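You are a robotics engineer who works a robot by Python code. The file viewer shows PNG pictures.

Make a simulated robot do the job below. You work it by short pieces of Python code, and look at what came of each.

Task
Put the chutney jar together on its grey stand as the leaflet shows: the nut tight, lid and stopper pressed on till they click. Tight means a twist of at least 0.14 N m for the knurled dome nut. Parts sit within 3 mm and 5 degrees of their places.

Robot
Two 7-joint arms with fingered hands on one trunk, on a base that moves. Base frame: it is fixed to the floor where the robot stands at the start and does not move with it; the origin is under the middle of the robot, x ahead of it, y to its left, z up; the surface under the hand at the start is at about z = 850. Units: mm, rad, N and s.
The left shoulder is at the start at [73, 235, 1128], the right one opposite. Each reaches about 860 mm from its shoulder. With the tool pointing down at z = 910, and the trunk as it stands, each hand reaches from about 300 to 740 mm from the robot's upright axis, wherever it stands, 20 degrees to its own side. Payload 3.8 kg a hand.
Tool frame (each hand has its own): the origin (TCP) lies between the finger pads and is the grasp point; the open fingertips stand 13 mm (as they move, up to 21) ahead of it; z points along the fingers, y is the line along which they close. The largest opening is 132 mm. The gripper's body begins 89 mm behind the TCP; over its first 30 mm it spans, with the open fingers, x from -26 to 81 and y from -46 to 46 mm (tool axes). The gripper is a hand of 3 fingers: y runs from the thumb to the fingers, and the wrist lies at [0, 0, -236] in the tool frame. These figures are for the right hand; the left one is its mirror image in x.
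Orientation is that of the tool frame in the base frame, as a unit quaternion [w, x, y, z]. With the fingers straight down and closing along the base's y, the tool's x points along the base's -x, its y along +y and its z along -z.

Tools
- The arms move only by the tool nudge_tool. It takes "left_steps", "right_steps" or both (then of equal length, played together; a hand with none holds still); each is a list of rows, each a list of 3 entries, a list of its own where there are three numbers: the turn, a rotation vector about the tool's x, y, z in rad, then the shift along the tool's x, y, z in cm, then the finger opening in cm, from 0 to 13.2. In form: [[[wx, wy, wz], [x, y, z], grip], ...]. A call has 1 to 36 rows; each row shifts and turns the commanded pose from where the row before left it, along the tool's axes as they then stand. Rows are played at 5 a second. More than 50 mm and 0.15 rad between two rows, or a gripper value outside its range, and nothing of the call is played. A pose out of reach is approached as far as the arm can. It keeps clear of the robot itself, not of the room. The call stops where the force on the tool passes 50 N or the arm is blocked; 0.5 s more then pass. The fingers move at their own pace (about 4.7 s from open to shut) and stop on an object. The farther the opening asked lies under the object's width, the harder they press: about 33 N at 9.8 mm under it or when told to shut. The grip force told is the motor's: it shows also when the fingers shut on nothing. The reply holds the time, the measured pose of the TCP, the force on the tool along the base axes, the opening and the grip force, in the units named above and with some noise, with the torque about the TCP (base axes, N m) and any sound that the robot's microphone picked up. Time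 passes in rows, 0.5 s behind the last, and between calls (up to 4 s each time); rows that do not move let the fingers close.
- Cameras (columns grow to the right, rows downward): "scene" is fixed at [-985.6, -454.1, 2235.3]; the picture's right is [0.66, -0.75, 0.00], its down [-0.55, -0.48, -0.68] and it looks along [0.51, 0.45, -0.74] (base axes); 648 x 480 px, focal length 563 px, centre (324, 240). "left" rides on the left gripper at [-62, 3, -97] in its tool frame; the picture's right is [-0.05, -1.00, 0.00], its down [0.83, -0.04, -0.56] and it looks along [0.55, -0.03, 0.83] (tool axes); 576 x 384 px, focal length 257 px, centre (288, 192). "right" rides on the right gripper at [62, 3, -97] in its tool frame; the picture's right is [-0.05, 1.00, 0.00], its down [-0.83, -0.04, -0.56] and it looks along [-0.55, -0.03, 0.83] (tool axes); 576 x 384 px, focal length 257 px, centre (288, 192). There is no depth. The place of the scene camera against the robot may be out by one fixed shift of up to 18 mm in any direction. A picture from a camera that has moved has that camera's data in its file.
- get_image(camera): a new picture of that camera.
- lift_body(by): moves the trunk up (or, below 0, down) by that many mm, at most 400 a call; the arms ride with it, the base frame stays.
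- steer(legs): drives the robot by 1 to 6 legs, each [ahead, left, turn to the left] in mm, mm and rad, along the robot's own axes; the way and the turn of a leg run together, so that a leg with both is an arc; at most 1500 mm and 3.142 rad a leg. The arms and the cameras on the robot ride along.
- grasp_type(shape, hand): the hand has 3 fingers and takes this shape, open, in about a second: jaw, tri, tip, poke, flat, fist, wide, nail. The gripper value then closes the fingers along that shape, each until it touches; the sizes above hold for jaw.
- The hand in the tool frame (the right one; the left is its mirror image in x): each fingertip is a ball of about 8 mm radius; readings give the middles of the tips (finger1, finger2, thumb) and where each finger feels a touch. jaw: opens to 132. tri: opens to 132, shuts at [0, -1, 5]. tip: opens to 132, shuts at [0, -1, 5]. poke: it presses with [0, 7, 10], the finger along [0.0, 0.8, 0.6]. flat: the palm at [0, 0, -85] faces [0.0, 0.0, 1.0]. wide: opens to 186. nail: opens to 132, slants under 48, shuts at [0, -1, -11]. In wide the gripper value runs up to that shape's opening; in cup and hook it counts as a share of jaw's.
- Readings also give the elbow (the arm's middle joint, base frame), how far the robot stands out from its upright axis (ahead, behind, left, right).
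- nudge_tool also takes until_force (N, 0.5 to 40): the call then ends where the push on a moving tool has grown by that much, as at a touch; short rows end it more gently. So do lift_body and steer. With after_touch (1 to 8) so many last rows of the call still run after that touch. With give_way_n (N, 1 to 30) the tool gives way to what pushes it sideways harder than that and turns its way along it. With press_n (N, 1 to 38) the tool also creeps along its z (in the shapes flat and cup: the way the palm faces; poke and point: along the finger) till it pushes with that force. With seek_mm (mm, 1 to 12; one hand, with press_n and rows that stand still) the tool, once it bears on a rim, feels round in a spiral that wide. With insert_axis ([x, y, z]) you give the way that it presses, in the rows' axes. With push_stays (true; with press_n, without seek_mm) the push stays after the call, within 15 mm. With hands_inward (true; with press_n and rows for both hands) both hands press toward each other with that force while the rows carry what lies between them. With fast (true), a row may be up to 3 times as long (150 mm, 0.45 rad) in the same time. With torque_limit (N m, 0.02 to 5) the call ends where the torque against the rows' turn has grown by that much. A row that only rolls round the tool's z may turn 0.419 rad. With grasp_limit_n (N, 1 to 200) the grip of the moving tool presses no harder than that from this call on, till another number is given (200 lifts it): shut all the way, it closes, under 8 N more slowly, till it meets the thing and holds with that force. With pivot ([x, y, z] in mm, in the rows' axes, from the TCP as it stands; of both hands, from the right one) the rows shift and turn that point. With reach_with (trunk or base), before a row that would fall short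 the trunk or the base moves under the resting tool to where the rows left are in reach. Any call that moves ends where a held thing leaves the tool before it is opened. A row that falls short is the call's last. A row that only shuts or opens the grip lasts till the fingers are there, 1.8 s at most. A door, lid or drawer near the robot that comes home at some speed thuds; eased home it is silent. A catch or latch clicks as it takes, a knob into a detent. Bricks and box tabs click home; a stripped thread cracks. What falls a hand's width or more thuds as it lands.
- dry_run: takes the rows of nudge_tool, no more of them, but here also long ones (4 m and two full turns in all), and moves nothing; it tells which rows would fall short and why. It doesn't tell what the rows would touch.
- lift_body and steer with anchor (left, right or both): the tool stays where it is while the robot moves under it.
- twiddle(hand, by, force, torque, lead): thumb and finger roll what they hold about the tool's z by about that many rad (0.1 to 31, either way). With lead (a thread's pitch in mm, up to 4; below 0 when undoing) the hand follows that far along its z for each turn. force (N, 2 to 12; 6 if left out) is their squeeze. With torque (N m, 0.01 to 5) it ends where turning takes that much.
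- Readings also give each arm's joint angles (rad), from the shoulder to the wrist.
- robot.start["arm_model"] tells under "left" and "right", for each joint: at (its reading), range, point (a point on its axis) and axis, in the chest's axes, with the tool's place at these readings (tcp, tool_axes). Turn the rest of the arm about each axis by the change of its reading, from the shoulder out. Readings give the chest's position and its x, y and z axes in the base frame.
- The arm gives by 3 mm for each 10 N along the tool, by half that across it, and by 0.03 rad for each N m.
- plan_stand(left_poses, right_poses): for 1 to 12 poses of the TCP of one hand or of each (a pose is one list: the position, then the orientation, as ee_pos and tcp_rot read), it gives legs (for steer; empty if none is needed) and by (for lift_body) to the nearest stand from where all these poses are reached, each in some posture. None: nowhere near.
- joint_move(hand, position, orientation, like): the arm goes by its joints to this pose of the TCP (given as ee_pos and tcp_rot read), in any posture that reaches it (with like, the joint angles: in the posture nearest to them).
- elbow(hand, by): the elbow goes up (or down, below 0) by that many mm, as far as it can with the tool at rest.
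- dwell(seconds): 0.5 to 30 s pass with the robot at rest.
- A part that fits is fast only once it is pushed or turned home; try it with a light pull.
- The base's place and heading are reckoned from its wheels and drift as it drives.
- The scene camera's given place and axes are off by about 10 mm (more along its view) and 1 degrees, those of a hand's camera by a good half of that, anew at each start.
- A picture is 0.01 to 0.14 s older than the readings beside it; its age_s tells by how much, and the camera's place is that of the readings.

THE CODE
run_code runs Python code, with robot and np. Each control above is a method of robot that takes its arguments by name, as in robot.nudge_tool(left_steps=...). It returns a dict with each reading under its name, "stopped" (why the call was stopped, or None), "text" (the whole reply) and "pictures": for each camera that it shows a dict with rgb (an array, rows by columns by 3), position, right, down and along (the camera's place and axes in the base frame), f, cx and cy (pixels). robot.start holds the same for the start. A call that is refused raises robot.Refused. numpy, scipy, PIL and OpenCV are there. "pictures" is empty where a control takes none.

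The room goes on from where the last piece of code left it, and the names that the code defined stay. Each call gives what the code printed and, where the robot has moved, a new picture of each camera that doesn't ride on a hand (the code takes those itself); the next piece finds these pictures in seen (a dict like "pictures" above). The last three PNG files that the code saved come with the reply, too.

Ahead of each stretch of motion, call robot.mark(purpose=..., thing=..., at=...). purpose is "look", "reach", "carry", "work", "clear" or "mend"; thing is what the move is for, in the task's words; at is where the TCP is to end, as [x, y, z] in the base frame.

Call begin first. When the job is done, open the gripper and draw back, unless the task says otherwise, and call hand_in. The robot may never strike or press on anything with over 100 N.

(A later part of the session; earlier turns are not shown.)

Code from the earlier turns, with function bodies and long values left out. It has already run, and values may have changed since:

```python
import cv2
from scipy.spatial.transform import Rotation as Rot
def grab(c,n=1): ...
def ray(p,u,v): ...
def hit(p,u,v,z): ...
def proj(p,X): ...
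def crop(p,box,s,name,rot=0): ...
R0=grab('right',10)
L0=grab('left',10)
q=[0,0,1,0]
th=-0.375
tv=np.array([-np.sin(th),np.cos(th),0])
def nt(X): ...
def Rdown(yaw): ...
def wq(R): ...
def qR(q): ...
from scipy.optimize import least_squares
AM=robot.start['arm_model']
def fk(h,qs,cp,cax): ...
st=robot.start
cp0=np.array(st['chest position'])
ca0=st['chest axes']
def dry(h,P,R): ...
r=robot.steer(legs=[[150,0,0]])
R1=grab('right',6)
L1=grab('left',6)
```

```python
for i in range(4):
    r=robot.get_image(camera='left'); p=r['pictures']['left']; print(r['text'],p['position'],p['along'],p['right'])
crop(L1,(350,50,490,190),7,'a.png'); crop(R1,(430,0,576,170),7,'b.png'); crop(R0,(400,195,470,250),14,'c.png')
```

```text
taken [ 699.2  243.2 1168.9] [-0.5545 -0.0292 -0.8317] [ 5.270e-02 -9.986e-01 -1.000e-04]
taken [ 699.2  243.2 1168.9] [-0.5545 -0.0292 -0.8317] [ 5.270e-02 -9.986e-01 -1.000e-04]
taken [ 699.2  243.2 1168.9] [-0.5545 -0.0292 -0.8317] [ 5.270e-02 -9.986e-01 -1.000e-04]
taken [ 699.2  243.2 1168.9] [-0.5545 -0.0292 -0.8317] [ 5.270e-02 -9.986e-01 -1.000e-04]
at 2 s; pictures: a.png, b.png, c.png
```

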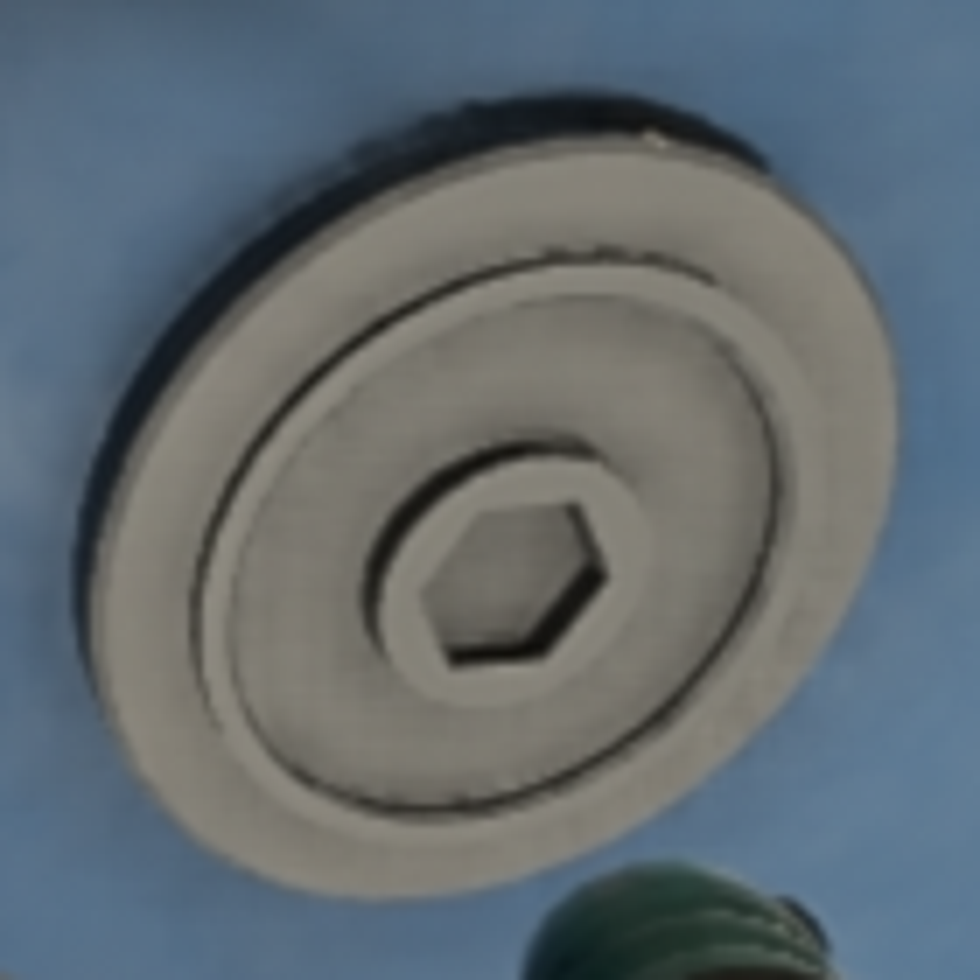

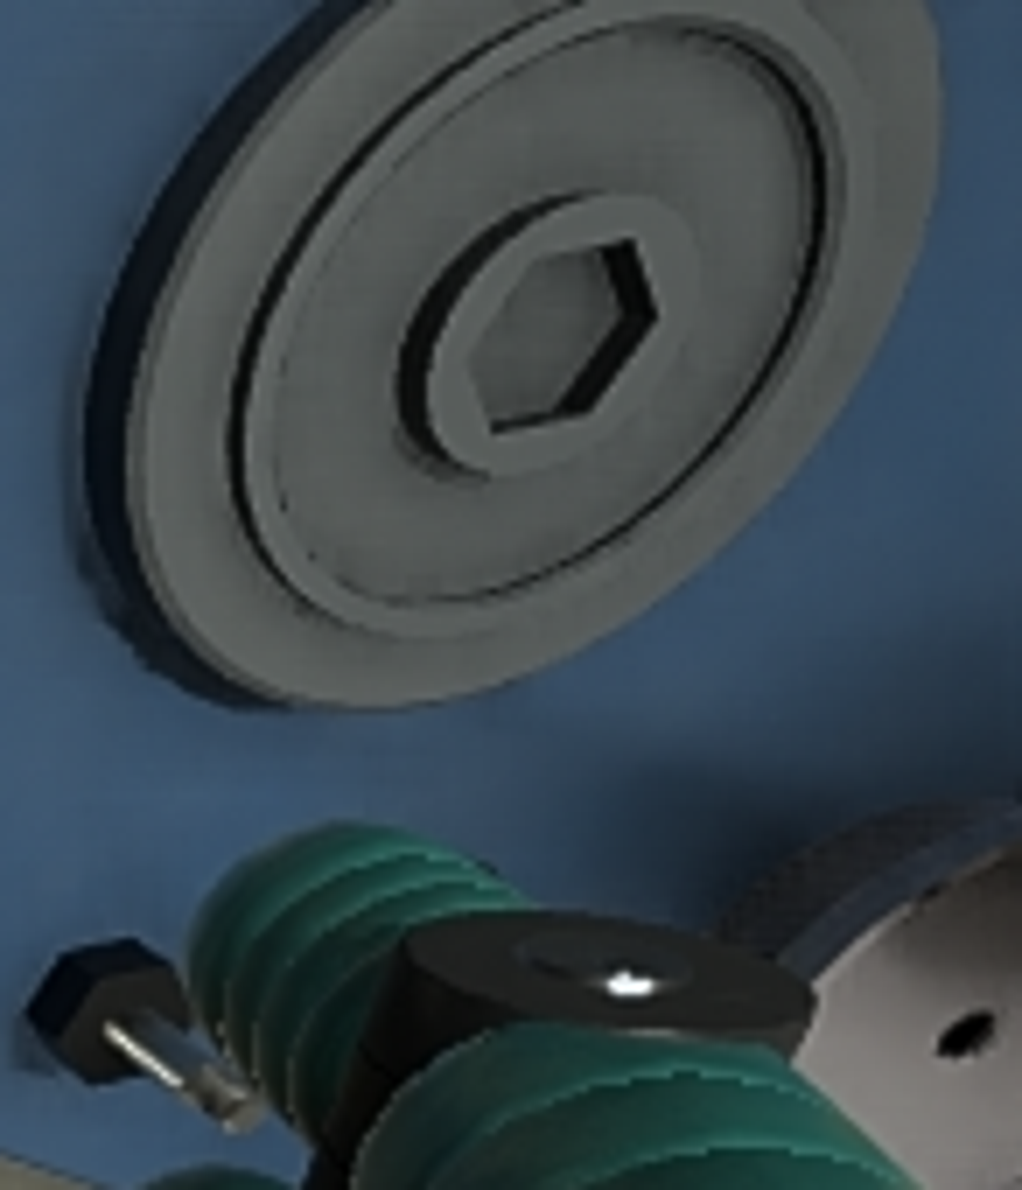

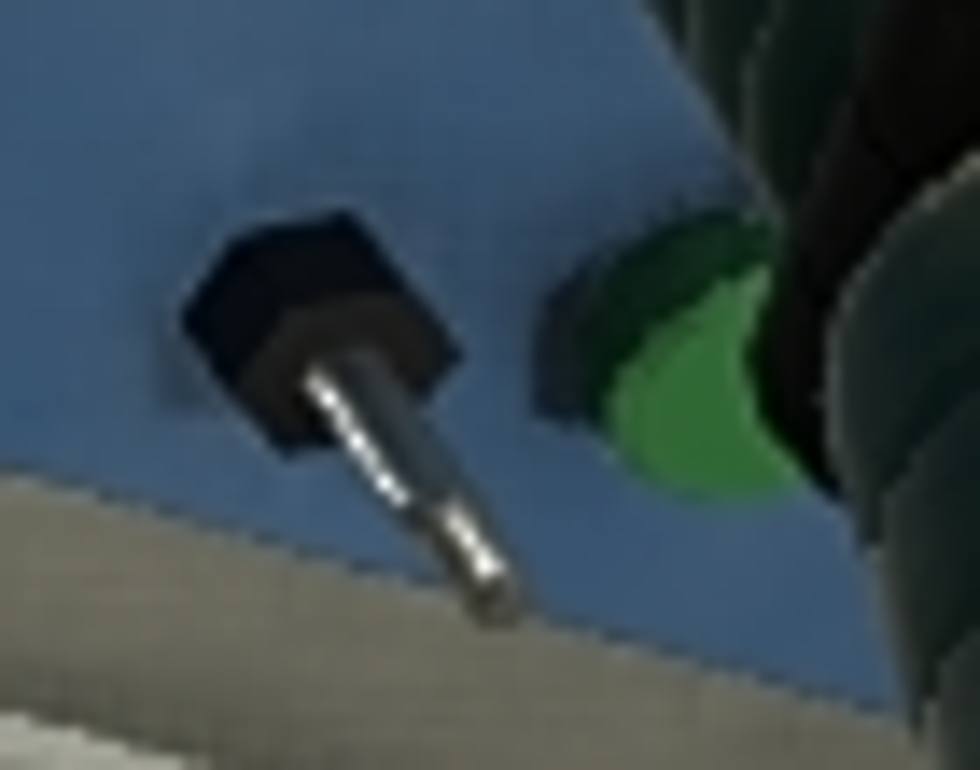

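```python
def tri(obs):
    A=np.zeros((3,3)); b=np.zeros(3)
    for p,u,v in obs:
        d=ray(p,u,v); M=np.eye(3)-np.outer(d,d); A+=M; b+=M@p['position']
    X=np.linalg.solve(A,b)
    return X,[ (proj(p,X)-[u,v]).round(1) for p,u,v in obs]
hl=np.array([(578,503),(609,574),(541,660),(450,666),(418,594),(487,510)])/7+[350,50]
hr=np.array([(633,238),(659,313),(592,412),(492,433),(465,360),(536,260)])/7+[430,0]
print(tri([(L1,*hl.mean(0)),(R1,*hr.mean(0))]))
def hexinfo(p,uv,z):
    P=np.array([hit(p,u,v,z) for u,v in uv]); c=P.mean(0); d=P-c
    return c.round(1),np.hypot(d[:,0],d[:,1]).round(1),(np.degrees(np.arctan2(d[:,1],d[:,0]))%60).round(1)
for z in [875,880]:
    print(hexinfo(L1,hl,z)); print(hexinfo(R1,hr,z))
print('tip',tri([(R0,400+495/14,195+605/14),(R1,430+236/7,1110/7)]))
print('corner',tri([(R0,400+180/14,195+320/14),(R1,430+22/7,1012/7)]))
print('corner',tri([(R0,400+345/14,195+208/14),(R1,430+132/7,937/7)]))
print('cornertop',tri([(R0,400+287/14,195+458/14),(R1,430+88/7,1085/7)]))
print('bowl hole',tri([(R0,646/2,345/2),(R1,576-498.5/2,384-611.5/2)]))
print('nut',tri([(R0,456/2,346/2),(R1,576-735/2,384-615/2)]))
print(hit(L1,424/2,139/2,860),hit(L1,286/2,-5/2,855),hit(L1,975/2,0/2,860))
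```

```text
(array([601.04111331,  86.48322225, 892.87112488]), [array([-0.4,  0.7]), array([-0.5,  0.7])])
(array([595.3,  76.1, 875. ]), array([15.8, 15.8, 16.1, 16.1, 15.9, 15.5]), array([38.6, 40.7, 36. , 38.1, 38.3, 35. ]))
(array([602.7, 100.3, 875. ]), array([16. , 15.9, 16.4, 16.4, 16.2, 15.7]), array([38.5, 40.8, 40.1, 37.2, 39.6, 37.9]))
(array([597.,  79., 880.]), array([15.5, 15.5, 15.8, 15.9, 15.7, 15.3]), array([38.6, 40.7, 36. , 38.1, 38.3, 35. ]))
(array([602.1,  96.5, 880. ]), array([15.8, 15.7, 16.1, 16.1, 16. , 15.5]), array([38.5, 40.8, 40.1, 37.2, 39.6, 37.9]))
tip (array([726.13290342,  51.76251206, 930.17266462]), [array([-0.2, -0.1]), array([0.2, 0. ])])
corner (array([730.75577673,  39.60064876, 870.95924621]), [array([-0.1, -0. ]), array([0.1, 0. ])])
corner (array([715.316583  ,  59.55852965, 868.35675684]), [array([0.4, 0.1]), array([-0.5, -0.1])])
cornertop (array([741.47660697,  49.27229067, 886.80589408]), [array([-0.1, -0. ]), array([0.2, 0. ])])
bowl hole (array([ 626.6351439 , -128.45377817,  868.18272737]), [array([0.5, 0. ]), array([-0.6,  0. ])])
nut (array([ 614.71963057, -284.91446822,  876.09580393]), [array([ 0.2, -0. ]), array([-0.3,  0. ])])
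[649.93854779 323.95332345 860.        ] [710.09887371 385.30965985 855.        ] [725.45768085  52.16893877 860.        ]
at 2 s; pictures: none, as the robot has not moved
```

```python
robot.mark(purpose="reach",thing="spindle",at=[735,55,890])
r=robot.grasp_type(shape='tip',hand='right'); last=r
print(r['text'])
for g in [13.2,8,5,3,2,1,0]:
    print(g,robot.dry_run(right_steps=[[[0,0,0],[0,0,0],g]])['text'])
p=grab('right',2); crop(p,(0,0,576,384),2,'a.png'); print(p['position'])
```

```text
time_s: 2.9
left_ee_pos: [638.3, 238.6, 1072.8]
left_tcp_rot: [0.0, 0.0, 1.0, 0.0]
left_contact_force: [-0.7, 0.4, -0.4]
left_ft_torque: [0.04, 0.01, -0.01]
left_width: 131.8
left_grasp_force: 0.1
left_shape: jaw
left_fingertips: [[-12.1, 73.9, 5.0], [12.2, 74.5, 4.9], [-0.3, -75.1, 4.6]]
left_joint angles: [1.922, 1.262, -1.009, 1.7, -1.307, 1.899, -0.621]
left_elbow: [448.8, 446.3, 1202.8]
right_ee_pos: [622.0, -179.4, 1144.3]
right_tcp_rot: [0.0, 0.0, 1.0, 0.0]
right_contact_force: [-0.5, 0.1, -0.8]
right_ft_torque: [0.03, 0.02, -0.02]
right_width: 132.2
right_grasp_force: 0.1
right_shape: tip
right_fingertips: [[12.0, 74.6, 4.1], [-11.7, 73.6, 5.5], [-0.2, -75.5, 4.1]]
right_joint angles: [2.126, 1.117, -1.019, 1.599, 1.932, -2.011, -0.483]
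right_elbow: [476.9, -400.6, 1246.2]
trunk travel left (down, up): [-416.0, 66.0]
robot x, y, heading: [148.2, -5.3, -0.002]
stands out: [578.0, 280.0, 519.0, 474.0]
chest position: [175.2, -0.2, 1118.9]
chest axes: [[0.9302, -0.0007, -0.3669], [0.0007, 1.0, 0.0], [0.3669, -0.0003, 0.9302]]
13.2 every row is in reach
right fingertips at the last pose, as now bent (base frame): [[609.0, -105.0, 1139.0], [633.0, -105.0, 1139.0], [621.0, -254.0, 1140.0]]
8 every row is in reach
right fingertips at the last pose, as now bent (base frame): [[609.0, -105.0, 1139.0], [633.0, -105.0, 1139.0], [621.0, -254.0, 1140.0]]
5 every row is in reach
right fingertips at the last pose, as now bent (base frame): [[609.0, -105.0, 1139.0], [633.0, -105.0, 1139.0], [621.0, -254.0, 1140.0]]
3 every row is in reach
right fingertips at the last pose, as now bent (base frame): [[609.0, -105.0, 1139.0], [633.0, -105.0, 1139.0], [621.0, -254.0, 1140.0]]
2 every row is in reach
right fingertips at the last pose, as now bent (base frame): [[609.0, -105.0, 1139.0], [633.0, -105.0, 1139.0], [621.0, -254.0, 1140.0]]
1 every row is in reach
right fingertips at the last pose, as now bent (base frame): [[609.0, -105.0, 1139.0], [633.0, -105.0, 1139.0], [621.0, -254.0, 1140.0]]
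0 every row is in reach
right fingertips at the last pose, as now bent (base frame): [[609.0, -105.0, 1139.0], [633.0, -105.0, 1139.0], [621.0, -254.0, 1140.0]]
[ 560.4 -176.1 1241.9]
at 3 s; pictures: scene, a.png
```

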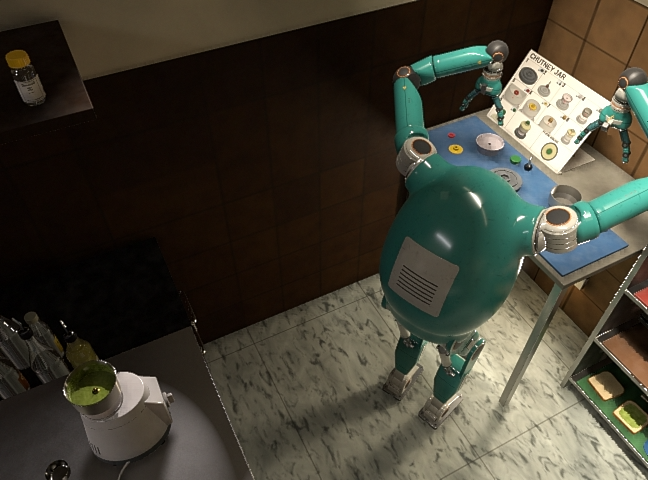

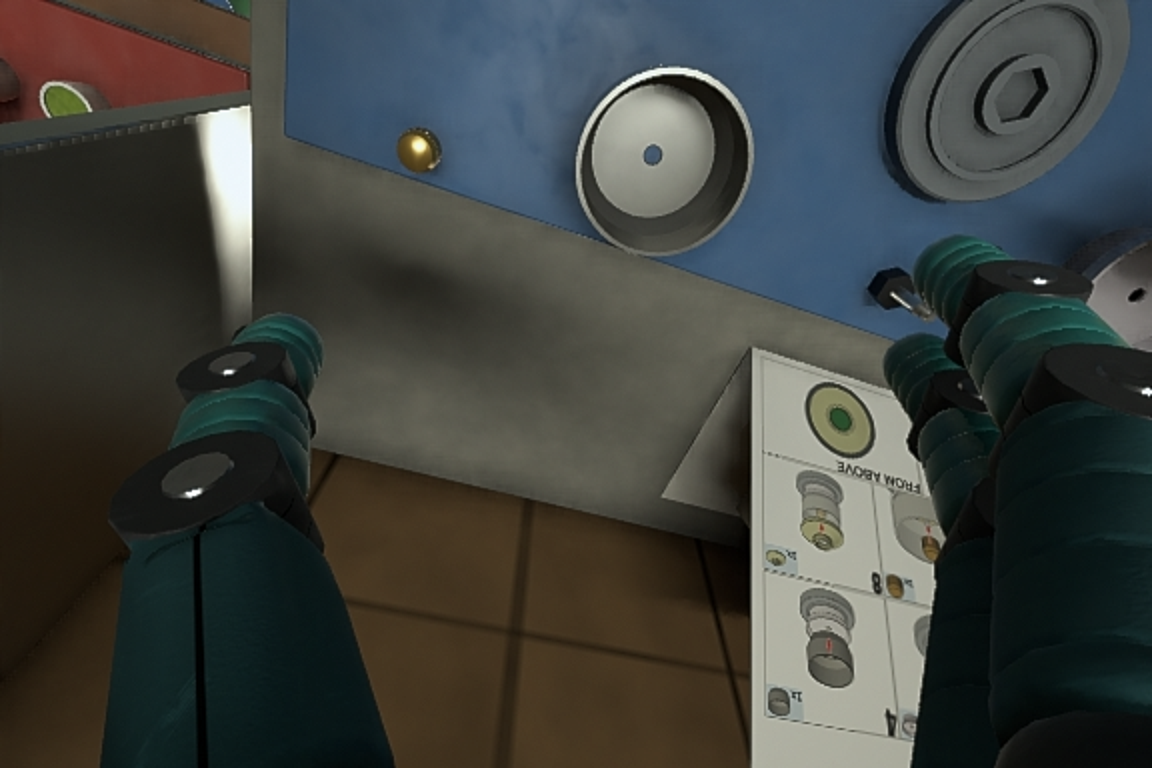

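```python
from scipy.spatial.transform import Slerp
from scipy.interpolate import PchipInterpolator
cmd={'left':dict(p=np.array([637.5,239.0,1071.0]),R=Rdown(0),g=13.2),'right':dict(p=np.array([622.0,-179.2,1144.5]),R=Rdown(0),g=13.2)}
def path(h,wps,n=None,v=32.,blend=25.):
    """wps: list of (pos,R or None); smooth polyline with rounded corners -> poses"""
    P=[cmd[h]['p']]+[np.array(w[0],float) for w in wps]
    Rs=[cmd[h]['R']]
    for w in wps: Rs.append(w[1] if len(w)>1 and w[1] is not None else Rs[-1])
    seg=[max(np.linalg.norm(P[i+1]-P[i]),(Rs[i].inv()*Rs[i+1]).magnitude()*v/0.095,1e-3) for i in range(len(wps))]
    s=np.r_[0,np.cumsum(seg)]; T=s[-1]
    if n is None: n=max(int(np.ceil(T/v))+1,2)
    w=np.minimum(1,np.minimum((np.arange(n)+1)/2.5,(n-np.arange(n))/2.5)); u=np.cumsum(w)/w.sum()*T
    P=np.array(P); sl=Slerp(s,Rot.concatenate(Rs)); out=[]
    for x in u:
        x=min(x,T); b=min(blend,x,T-x); xs=np.linspace(x-b,x+b,11)
        out.append((np.array([np.interp(xs,s,P[:,k]).mean() for k in range(3)]),sl(x)))
    return out
def rows_of(h,poses,g):
    p,R=cmd[h]['p'],cmd[h]['R']; rows=[]
    gs=g if isinstance(g,(list,np.ndarray)) else [cmd[h]['g'] if g is None else g]*len(poses)
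    for (p2,R2),gg in zip(poses,gs):
        rows.append([[float(a) for a in (R.inv()*R2).as_rotvec()],[float(a) for a in R.inv().apply(p2-p)/10],float(gg)]); p,R=p2,R2
    return rows
def show(r,hs):
    print('t',r['time_s'],'stopped',r['stopped'])
    for h in hs:
        print(' ',h,'pos',r[h+'_ee_pos'],'cmd',cmd[h]['p'].round(1),'rot',r[h+'_tcp_rot'],'F',r[h+'_contact_force'],'T',r[h+'_ft_torque'],'w',r[h+'_width'],'gf',r[h+'_grasp_force'])
        print('    tips',r[h+'_fingertips'],'elbow',r[h+'_elbow'],'t=%d'%(np.array(r[h+'_elbow'])@tv),'q',r[h+'_joint angles'])
    for l in r['text'].split('\n'):
        if l.split(':')[0] not in robot.start: print('  >',l)
def move(left=None,right=None,gl=None,gr=None,v=32.,n=None,blend=25.,check=True,**kw):
    global last
    W={h:w for h,w in [('left',left),('right',right)] if w is not None}; G=dict(left=gl,right=gr)
    if n is None: n=max(len(path(h,w,v=v)) for h,w in W.items())
    PS={h:path(h,w,n=n,v=v,blend=blend) for h,w in W.items()}
    a={h+'_steps':rows_of(h,PS[h],G[h]) for h in W}
    if check:
        d=robot.dry_run(**a)['text']
        if not d.startswith('every row'): print('NOT MOVED',d); return None
    r=robot.nudge_tool(**a,**kw); last=r
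    for h in W:
        cmd[h]['p'],cmd[h]['R']=PS[h][-1]; cmd[h]['g']=a[h+'_steps'][-1][2]
    show(r,W); return r
V={}
def view(name,h,n=3):
    p=grab(h,n); p['hand']=h; p['ee']=np.array(last[h+'_ee_pos']); p['q']=last[h+'_tcp_rot']; p['tips']=np.array(last[h+'_fingertips']); p['j']=last[h+'_joint angles']; V[name]=p
    R=qR(p['q']); print(name,'cam',p['position'].round(1),'mount',R.inv().apply(p['position']-p['ee']).round(1))
    return p
view('r1','right'); view('l1','left')
print(R1['position'],L1['position'])
Y=Rdown(th)
robot.mark(purpose="reach",thing="spindle",at=[735,55,890])
move(left=[([735,285,1050],Rdown(-0.2))],right=[([625,10,1060],Rdown(-0.15))],gr=9.0)
view('r2','right'); view('l2','left')
crop(V['l2'],(0,0,576,384),2,'a.png'); crop(V['r2'],(0,0,576,384),2,'b.png',180)
```

```text
r1 cam [ 560.4 -176.1 1241.9] mount [ 61.6   3.3 -97.6]
l1 cam [ 699.9  242.3 1168.2] mount [-61.6   3.7 -95.4]
[ 558.4 -177.1 1243.1] [ 699.2  243.2 1168.9]
t 4.9 stopped None
  left pos [737.7, 285.3, 1049.2] cmd [ 735.  285. 1050.] rot [-0.003, 0.099, 0.995, -0.001] F [-0.4, -0.5, -0.4] T [0.01, -0.02, -0.02] w 131.8 gf 0.1
    tips [[-12.1, 73.9, 5.0], [12.2, 74.5, 4.9], [-0.3, -75.1, 4.6]] elbow [479.5, 413.4, 1209.3] t=560 q [1.984, 1.134, -1.213, 1.22, -1.415, 1.822, -1.208]
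  right pos [621.0, 10.0, 1059.6] cmd [ 625.   10. 1060.] rot [0.0, 0.074, 0.997, 0.0] F [-0.2, 0.2, -0.1] T [0.0, 0.01, 0.02] w 88.8 gf 0.0
    tips [[11.6, 52.8, 6.2], [-12.2, 53.6, 6.0], [0.7, -54.7, 5.1]] elbow [518.7, -270.6, 1254.9] t=-61 q [2.248, 0.693, -1.332, 1.485, 1.932, -1.677, -0.113]
  > left joints allow a turn about the tool's z of: [1.745, -4.189]
  > right joints allow a turn about the tool's z of: [3.665, -2.967]
r2 cam [ 561.3   22.8 1158.6] mount [ 60.9   3.8 -99. ]
l2 cam [ 798.7  276.4 1147.1] mount [-61.    3.  -98.3]
at 5 s; pictures: scene, a.png, b.png
```

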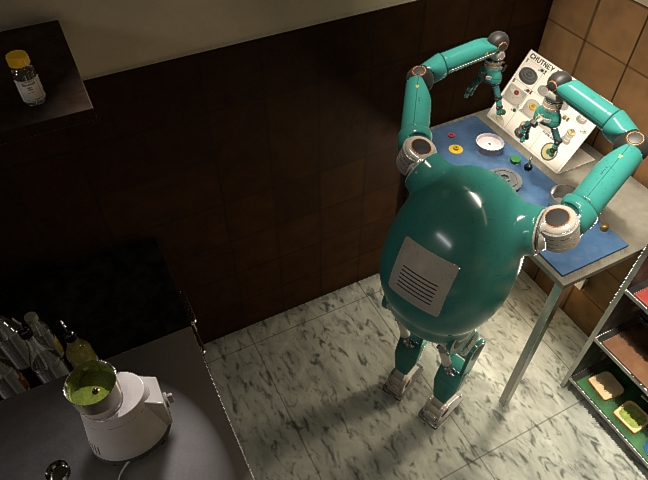

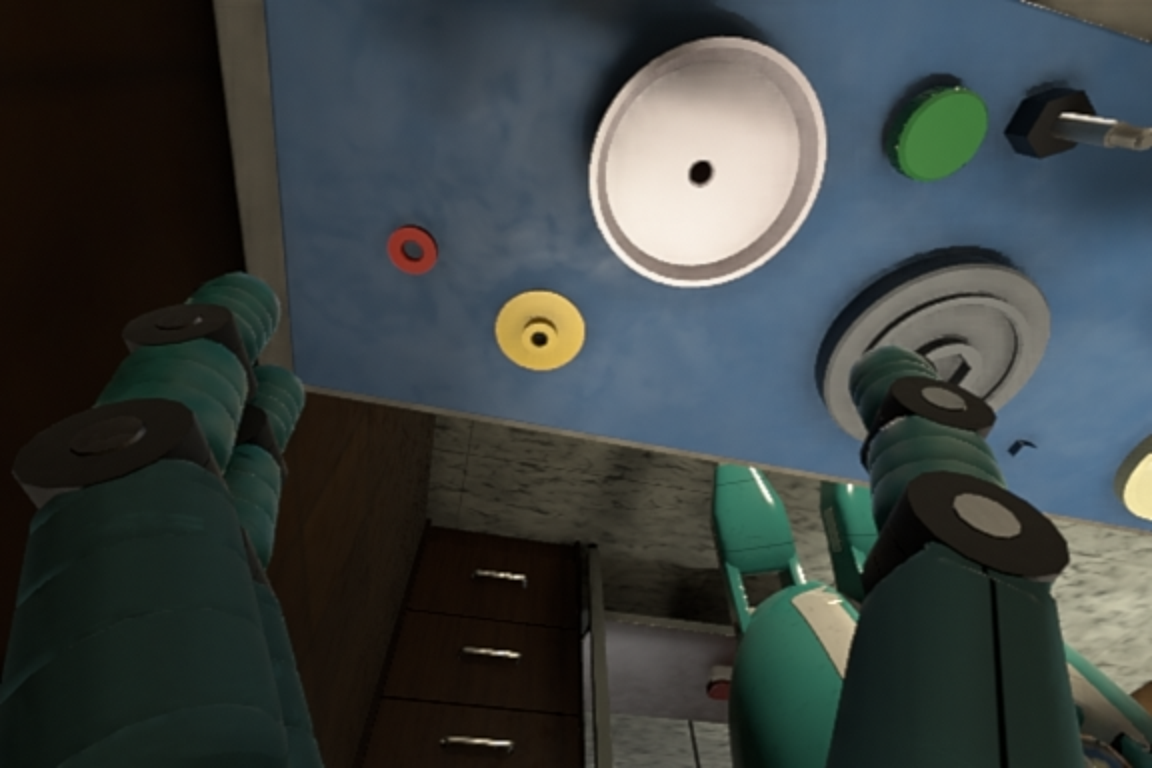

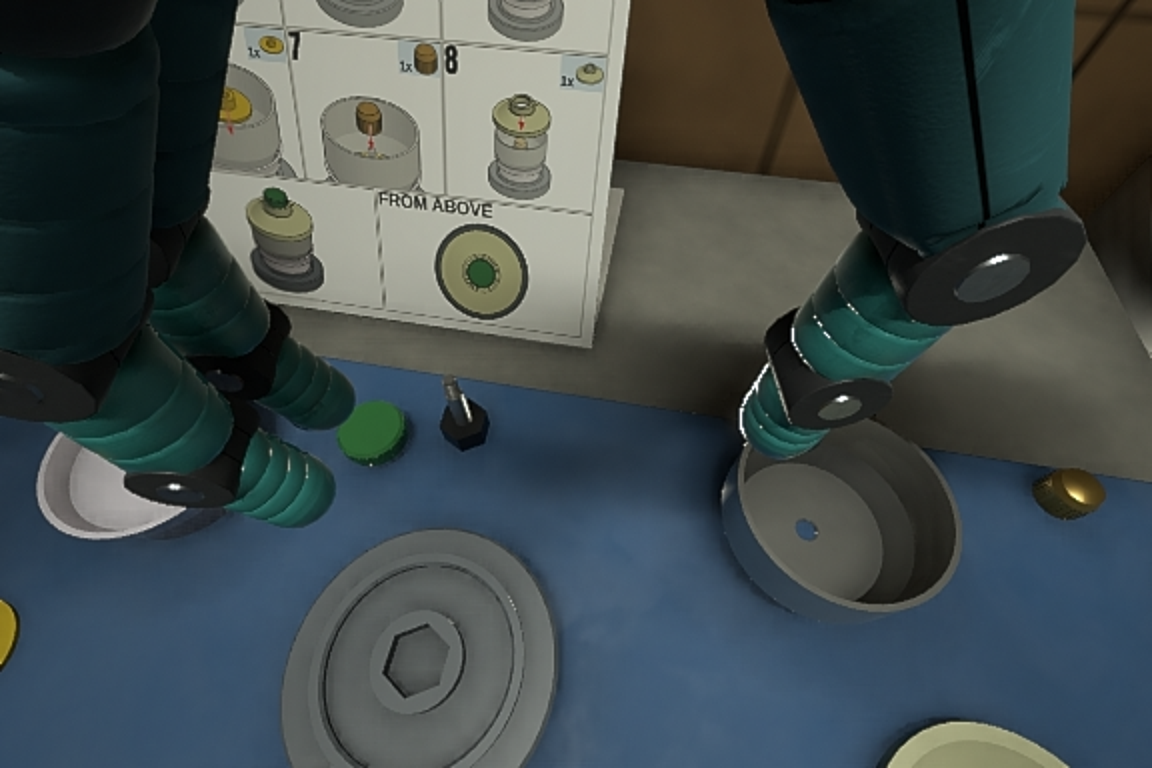

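```python
crop(V['r2'],(285,0,445,210),6,'a.png'); crop(V['l2'],(430,20,576,120),8,'b.png'); crop(V['l2'],(180,10,430,200),5,'c.png')
```

```text
at 5 s; pictures: a.png, b.png, c.png
```

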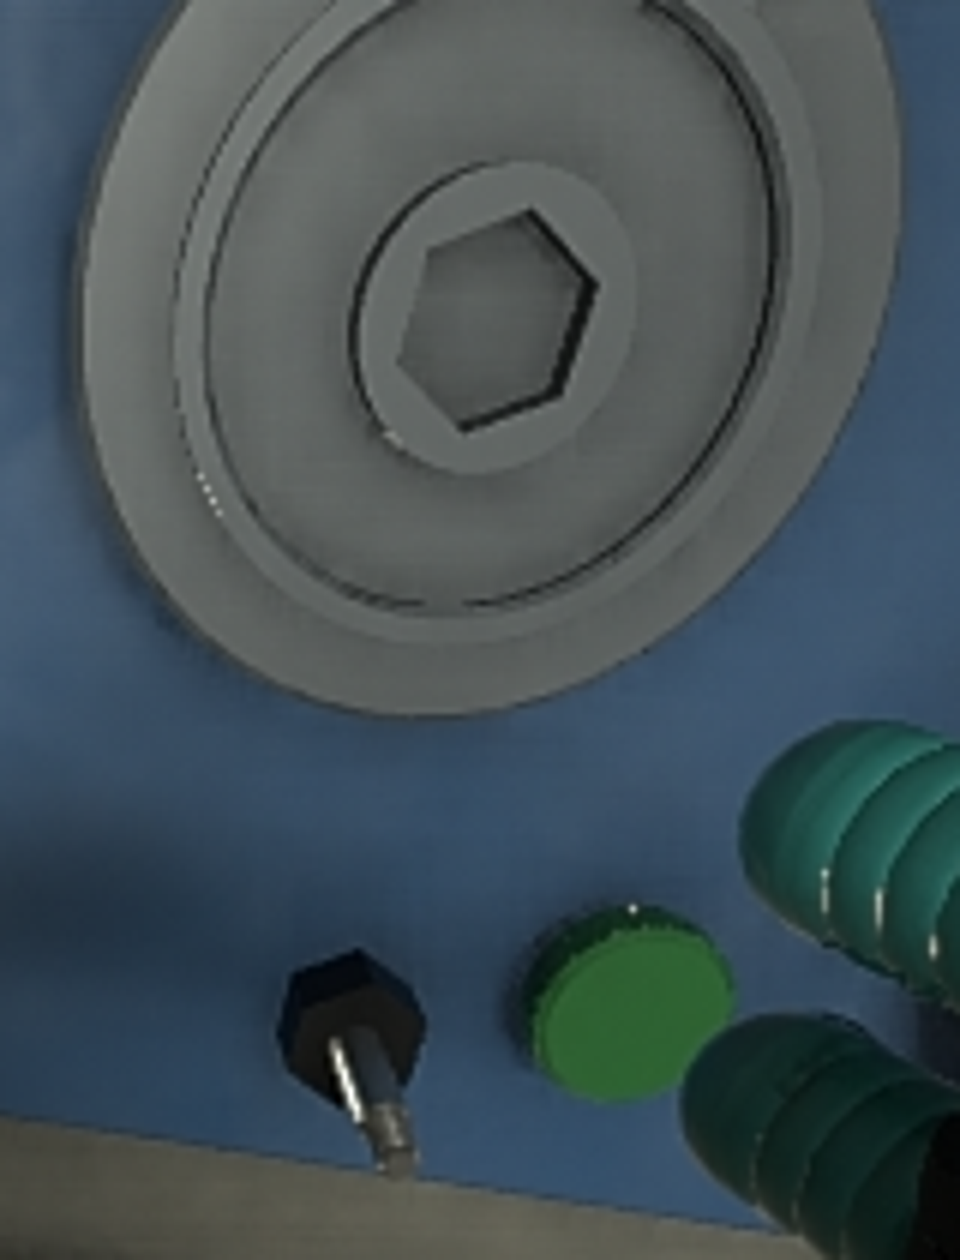

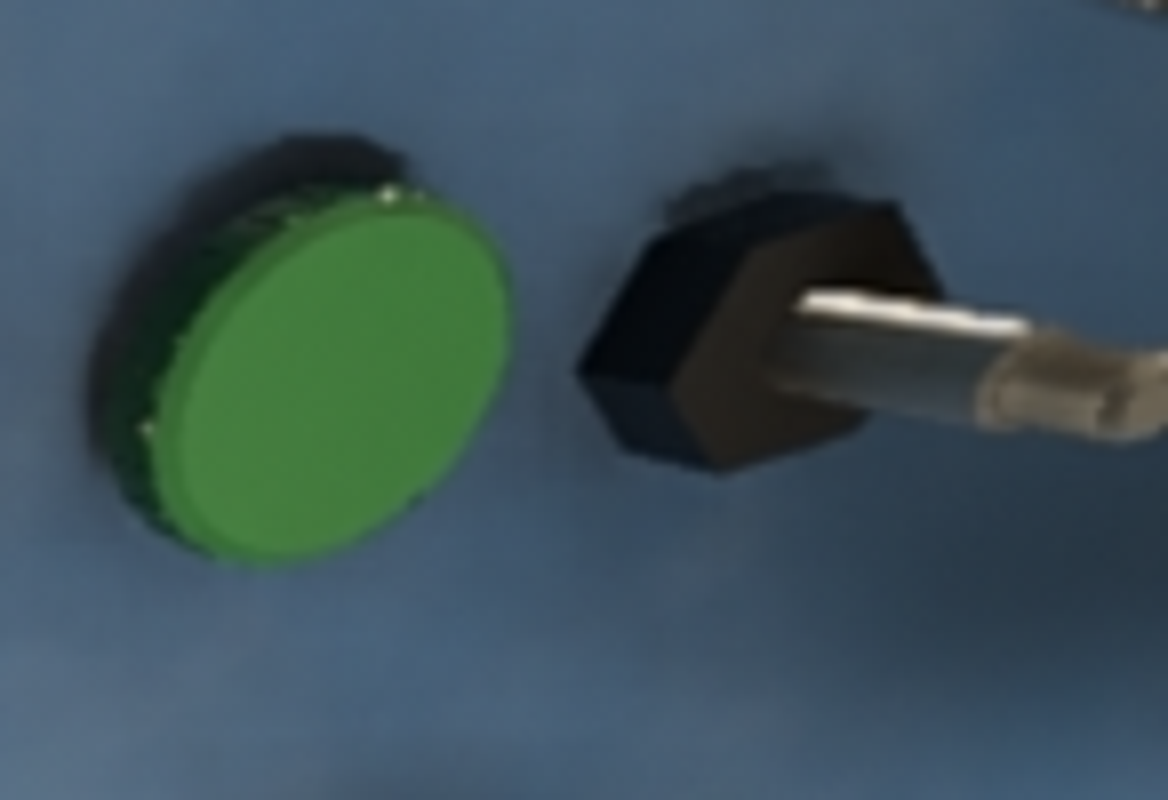

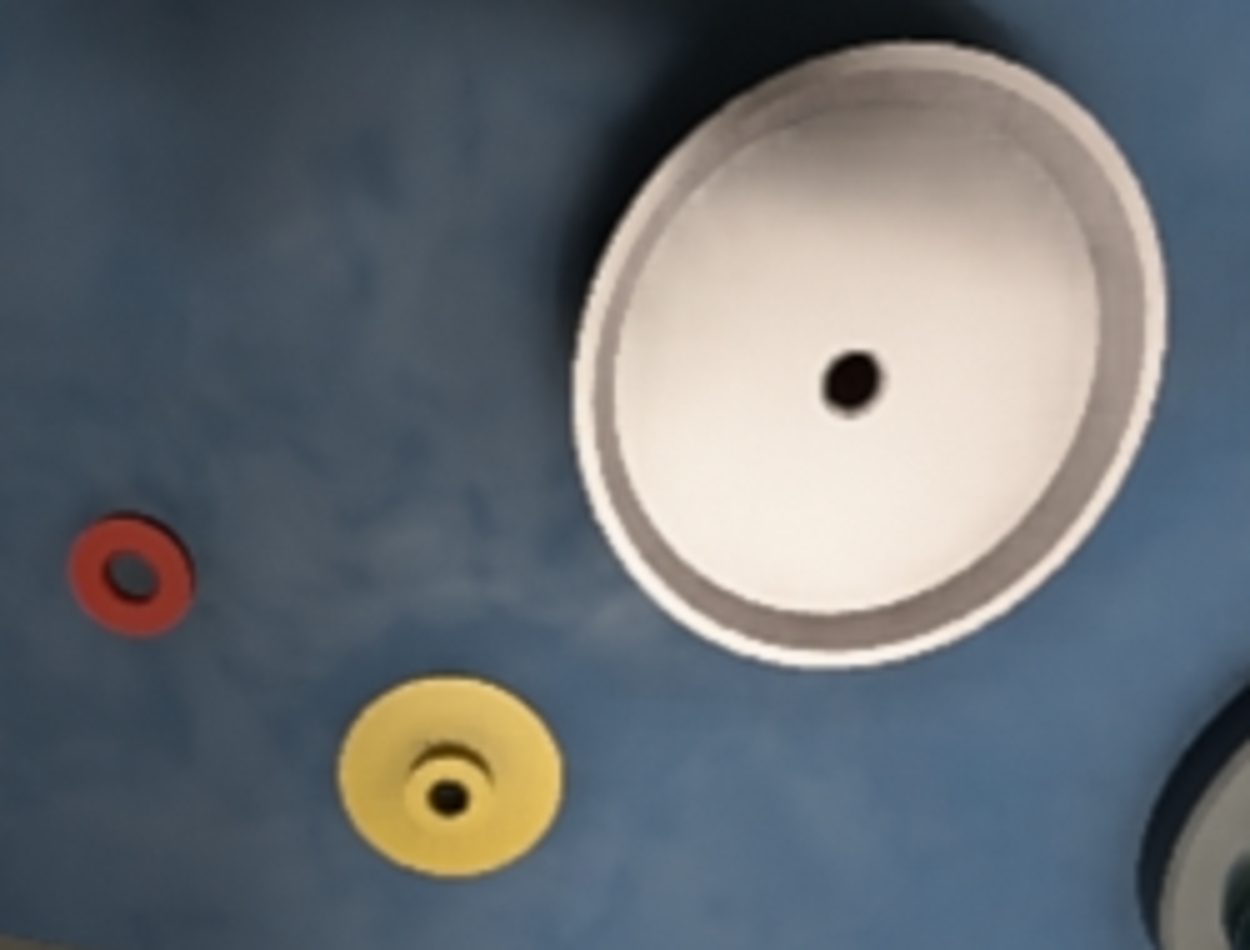

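```python
from scipy.ndimage import map_coordinates, gaussian_filter1d
R1['hand']='right'; L1['hand']='left'; R0['hand']='right'; L0['hand']='left'
V['R1']=R1; V['L1']=L1; V['R0']=R0; V['L0']=L0
PAR={}; PRI={}; OBS={}
def par(n,v,s=None):
    PAR[n]=np.atleast_1d(np.array(v,float))
    PRI[n]=(PAR[n].copy(),np.ones(len(PAR[n]))*(50. if s is None else np.array(s)))
for h in ['left','right']: par('cam_'+h,np.zeros(6),[0.008]*3+[4]*3)
def addview(n,s=0.5): par('v_'+n,np.zeros(3),s)
def cam(n,Pm=None):
    Pm=PAR if Pm is None else Pm; p=V[n]; c=Pm['cam_'+p['hand']]
    if 'A' not in p:
        A=np.stack([p['right'],p['down'],p['along']],1); U,_,Vt=np.linalg.svd(A); p['A']=U@Vt
    A=p['A']; B=A@cv2.Rodrigues(c[:3].copy())[0]
    return dict(position=p['position']+A@c[3:]+(Pm['v_'+n] if 'v_'+n in Pm else 0),right=B[:,0],down=B[:,1],along=B[:,2],f=p['f'],cx=p['cx'],cy=p['cy'],rgb=p['rgb'])
def hits(p,uv,z):
    uv=np.atleast_2d(uv); d=p['along']+np.outer((uv[:,0]-p['cx'])/p['f'],p['right'])+np.outer((uv[:,1]-p['cy'])/p['f'],p['down'])
    return p['position']+d*((z-p['position'][2])/d[:,2])[:,None]
# a circle: (place name -> x,y,z of part's origin ; feature name -> dz,r)
def circ(Pm,pl,ft): 
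    o=Pm[pl]; z=o[2] if len(o)>2 else Pm['mat'][0]
    return np.array([o[0],o[1],z+Pm[ft][0]]),Pm[ft][1]
def cpts(c,r,a): return c+r*np.stack([np.cos(a),np.sin(a),0*a],1)
def cres(p,c,r,uv):
    X=hits(p,uv,c[2]); a=np.arctan2(X[:,1]-c[1],X[:,0]-c[0])
    q0=proj(p,cpts(c,r,a)); t=proj(p,cpts(c,r,a+1e-3))-q0; t/=np.linalg.norm(t,axis=1)[:,None]
    d=uv-q0; return d[:,0]*t[:,1]-d[:,1]*t[:,0]
def fmask(n):
    p=V[n]
    if 'mask' not in p:
        hsv=cv2.cvtColor(cv2.GaussianBlur(p['rgb'],(3,3),0),cv2.COLOR_RGB2HSV)
        m=((hsv[...,0]>72)&(hsv[...,0]<97)&(hsv[...,1]>70)).astype(np.uint8)
        m=cv2.morphologyEx(m,cv2.MORPH_OPEN,np.ones((4,4),np.uint8)); m=cv2.morphologyEx(m,cv2.MORPH_CLOSE,np.ones((9,9),np.uint8))
        p['mask']=cv2.dilate(m,np.ones((7,7),np.uint8))
    return p['mask']
def search(n,q0,nr,w=2.5,thr=4,pol=0,ch=None):
    im=V[n]['rgb'].astype(float); m=fmask(n); out=[]; s=np.arange(-w-1.5,w+1.51,0.125)
    for q,d in zip(q0,nr):
        if not(3<q[0]<573 and 3<q[1]<381) or m[int(q[1]),int(q[0])]: out.append([np.nan]*2); continue
        xy=q+s[:,None]*d-0.5
        pr=np.stack([map_coordinates(im[...,k],[xy[:,1],xy[:,0]],order=1,mode='nearest') for k in range(3)],1)
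        g=gaussian_filter1d(pr,5,axis=0,order=1,mode='nearest')*8
        g=(g@np.array(ch) if ch is not None else g.mean(1))*pol if pol else np.linalg.norm(g,axis=1)/1.732
        ks=[k for k in range(1,len(s)-1) if abs(s[k])<=w and g[k]>=g[k-1] and g[k]>g[k+1] and g[k]>thr]
        if not ks: out.append([np.nan]*2); continue
        k=max(ks,key=lambda k:g[k]); out.append(q+s[k]*d)
    return np.array(out)
def cedge(n,c,r,arc=(0,360),**kw):
    p=cam(n); a=np.radians(np.linspace(*arc,200)); q=proj(p,cpts(c,r,a)); Ln=np.linalg.norm(np.diff(q,axis=0),axis=1).sum()
    a=np.radians(np.linspace(*arc,int(np.clip(Ln/2.5,14,90)),endpoint=False))
    q0=proj(p,cpts(c,r,a)); t=proj(p,cpts(c,r,a+1e-3))-q0; nr=np.stack([t[:,1],-t[:,0]],1); nr/=np.linalg.norm(nr,axis=1)[:,None]
    nr*=np.sign(((proj(p,cpts(c,r*1.01,a))-q0)*nr).sum(1))[:,None]
    e=search(n,q0,nr,**kw); return e[~np.isnan(e[:,0])]
def obs_circle(n,pl,ft,uv0=None,ws=(4,2,1.2),sig=0.5,**kw):
    c,r=circ(PAR,pl,ft); p=cam(n)
    if uv0 is not None: c=hits(p,np.array(uv0,float),c[2])[0]
    for w in ws:
        e=cedge(n,c,r,w=w,**kw)
        if len(e)<5: print('few',n,pl,ft); return
        x0=np.array([c[0],c[1],r])
        s=least_squares(lambda x:np.r_[cres(p,np.array([x[0],x[1],c[2]]),x[2],e),(x-x0)*0.1],x0,loss='cauchy',f_scale=0.3*w).x
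        c=np.array([s[0],s[1],c[2]]); r=s[2]
    d=cres(p,c,r,e); e=e[abs(d)<0.7]
    print(n,pl,ft,'n',len(e),'c',c.round(1),'r %.2f rms %.2f'%(r,d[abs(d)<0.7].std()))
    OBS[(n,pl,ft)]=dict(view=n,uv=e,f=lambda Pm,p:cres(p,*circ(Pm,pl,ft),e)/sig,deps=[pl,ft,'mat'])
def obs_pts(n,key,fn,uv,deps,sig=0.4):
    uv=np.atleast_2d(np.array(uv,float))
    OBS[(n,key)]=dict(view=n,uv=uv,f=lambda Pm,p:(proj(p,fn(Pm))-uv).ravel()/sig,deps=deps)
def solve(free=None,verbose=True,it=8):
    global COV
    names=[k for k in PAR if free is None or k in free]; idx={}; i=0
    for k in names: idx[k]=slice(i,i+len(PAR[k])); i+=len(PAR[k])
    for _ in range(it):
        H=np.zeros((i,i)); g=np.zeros(i)
        for k in names:
            m,s=PRI[k]; H[idx[k],idx[k]]+=np.diag(1/s**2); g[idx[k]]+=(PAR[k]-m)/s**2
        for o in OBS.values():
            n=o['view']; deps=[k for k in dict.fromkeys(o['deps']+['cam_'+V[n]['hand'],'v_'+n]) if k in idx]
            if not deps: continue
            r0=o['f'](PAR,cam(n)); w=1/(1+(r0/2)**2); J=[]; ii=[]
            for k in deps:
                for j in range(len(PAR[k])):
                    PAR[k][j]+=1e-5; J.append((o['f'](PAR,cam(n))-r0)/1e-5); PAR[k][j]-=1e-5; ii.append(idx[k].start+j)
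            J=np.array(J); H[np.ix_(ii,ii)]+=(J*w)@J.T; g[ii]+=J@(w*r0)
        d=-np.linalg.solve(H,g)
        for k in names: PAR[k]=PAR[k]+d[idx[k]]
    sd=np.sqrt(np.diag(np.linalg.inv(H))); COV={k:sd[idx[k]] for k in names}
    if verbose:
        for k in names:
            if verbose is True or k in verbose: print(k,PAR[k].round(4 if k.startswith('cam') else 2),'+-',COV[k].round(4 if k.startswith('cam') else 1))
        print('bad',{k:round(float(np.sqrt(np.mean(o['f'](PAR,cam(o['view']))**2))),1) for k,o in OBS.items() if np.sqrt(np.mean(o['f'](PAR,cam(o['view']))**2))>1.0})
np.set_printoptions(suppress=True,linewidth=160)
for n in ['R1','L1','r1','l1','r2','l2']: addview(n)
addview('R0',[4,4,1]); addview('L0',[4,4,1])
par('mat',860)
par('stand',[600,86]); par('sock',[25,15.3]); par('sock_a',38.5)
par('spin',[735,52]); par('hexb',[0,14.],[0.001,5]); par('hext',[17]); par('spin_a',38.5); par('tip',[60,3])
def hexv(c,r,a,ks): return cpts(c,r,np.radians(a+60*np.array(ks,float)))
def obs_hex(n,key,cf,af,uv,deps,sig=0.4):
    c,r=cf(PAR); X=hits(cam(n),uv,c[2]); cc=X.mean(0) if len(X)==6 else c
    ks=np.round((np.degrees(np.arctan2(X[:,1]-cc[1],X[:,0]-cc[0]))-PAR[af][0])/60)%6; print(n,key,ks,X.round(1).tolist() if len(X)<6 else cc)
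    obs_pts(n,key,lambda Pm:hexv(*cf(Pm),Pm[af][0],ks),uv,deps+[af,'mat'],sig)
sk=lambda Pm:circ(Pm,'stand','sock')
h2=np.array([(531,206),(600,285),(562,398),(462,435),(398,362),(427,250)])/6+[285,0]
for n,uv in [('L1',hl),('R1',hr),('r2',h2)]: obs_hex(n,'sock',sk,'sock_a',uv,['stand','sock'])
tp=lambda Pm:circ(Pm,'spin','tip')[0][None]
for n,uv in [('R1',(430+236/7,1110/7)),('r2',(285+399/6,1160/6)),('l2',(430+1152/8,398/8+20)),('R0',(400+495/14,195+605/14))]: obs_pts(n,'tip',tp,uv,['spin','tip','mat'],0.7)
par('yel',[650,322]); par('yhole',[15,4.5]); par('white',[745,228]); par('whole',[25,5.5]); par('bowl',[627,-128]); par('bhole',[1,5.5],[1,5])
for n,pl,ft,uv in [('L1','yel','yhole',(212,69.7)),('l2','yel','yhole',(180+449/5,10+797/5)),('l2','white','whole',(180+852/5,10+383/5)),('R1','white','whole',(430+966/7,1034/7)),('R1','bowl','bhole',(326.75,78.25)),('r2','bowl','bhole',(576-807/2,384-529.5/2)),('R0','bowl','bhole',(323,172.5))]:
    obs_pts(n,pl+'c',lambda Pm,pl=pl,ft=ft:circ(Pm,pl,ft)[0][None],uv,[pl,ft,'mat'],0.6)
solve()
print(hits(cam('l2'),np.array([(576,372),(650,243),(620,447)])/8+[430,20],PAR['mat'][0]))
print(hits(cam('l2'),np.array([(668,385),(745,250),(718,476),(897,200),(864,425)])/8+[430,20],PAR['mat'][0]+17))
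```

```text
L1 sock [5. 4. 3. 2. 1. 0.] [598.80387798  81.80914001 885.        ]
R1 sock [2. 1. 0. 5. 4. 3.] [601.49272954  92.71592166 885.        ]
r2 sock [2. 1. 0. 5. 4. 3.] [602.04243844  90.95212082 885.        ]
cam_left [-0.0016  0.0004  0.001  -2.2206  0.1652  0.0619] +- [0.0068 0.0069 0.0056 2.9745 3.0269 2.9786]
cam_right [ 0.0032  0.0013  0.0021 -3.8004 -0.0802  0.0151] +- [0.0059 0.0048 0.0048 2.9898 3.1306 3.0096]
v_R1 [-0.06  0.1   0.16] +- [0.5 0.5 0.5]
v_L1 [ 0.19 -0.14  0.06] +- [0.5 0.5 0.5]
v_r1 [0. 0. 0.] +- [0.5 0.5 0.5]
v_l1 [0. 0. 0.] +- [0.5 0.5 0.5]
v_r2 [ 0.06 -0.2  -0.1 ] +- [0.5 0.5 0.5]
v_l2 [-0.16  0.21 -0.06] +- [0.5 0.5 0.5]
v_R0 [-1.77  1.47 -0.26] +- [1.5 1.3 0.9]
v_L0 [0. 0. 0.] +- [4. 4. 1.]
mat [862.67] +- [3.9]
stand [599.84  86.47] +- [3. 3.]
sock [27.48 15.51] +- [3.3 0.2]
sock_a [38.5] +- [0.4]
spin [730.78  55.87] +- [2.7 3. ]
hexb [ 0. 14.] +- [0. 5.]
hext [17.] +- [50.]
spin_a [38.5] +- [50.]
tip [58.42  3.  ] +- [ 2.7 50. ]
yel [650.96 322.92] +- [3.3 3.4]
yhole [7.91 4.5 ] +- [ 4.6 50. ]
white [737.32 227.63] +- [2.7 2.9]
whole [26.92  5.5 ] +- [ 4.1 50. ]
bowl [ 625.87 -130.16] +- [3.2 3.5]
bhole [1.  5.5] +- [1. 5.]
bad {('L1', 'sock'): 1.1}
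[[727.37960576  71.26149463 862.66685678]
 [741.11590921  66.76345189 862.66685678]
 [717.3192488   62.97329455 862.66685678]]
[[728.53328551  72.43063908 879.66685678]
 [742.18117794  68.40895831 879.66685678]
 [716.9603128   63.05230292 879.66685678]
 [744.92494822  53.1119419  879.66685678]
 [720.39431044  47.71302777 879.66685678]]
at 5 s; pictures: none, as the robot has not moved
```

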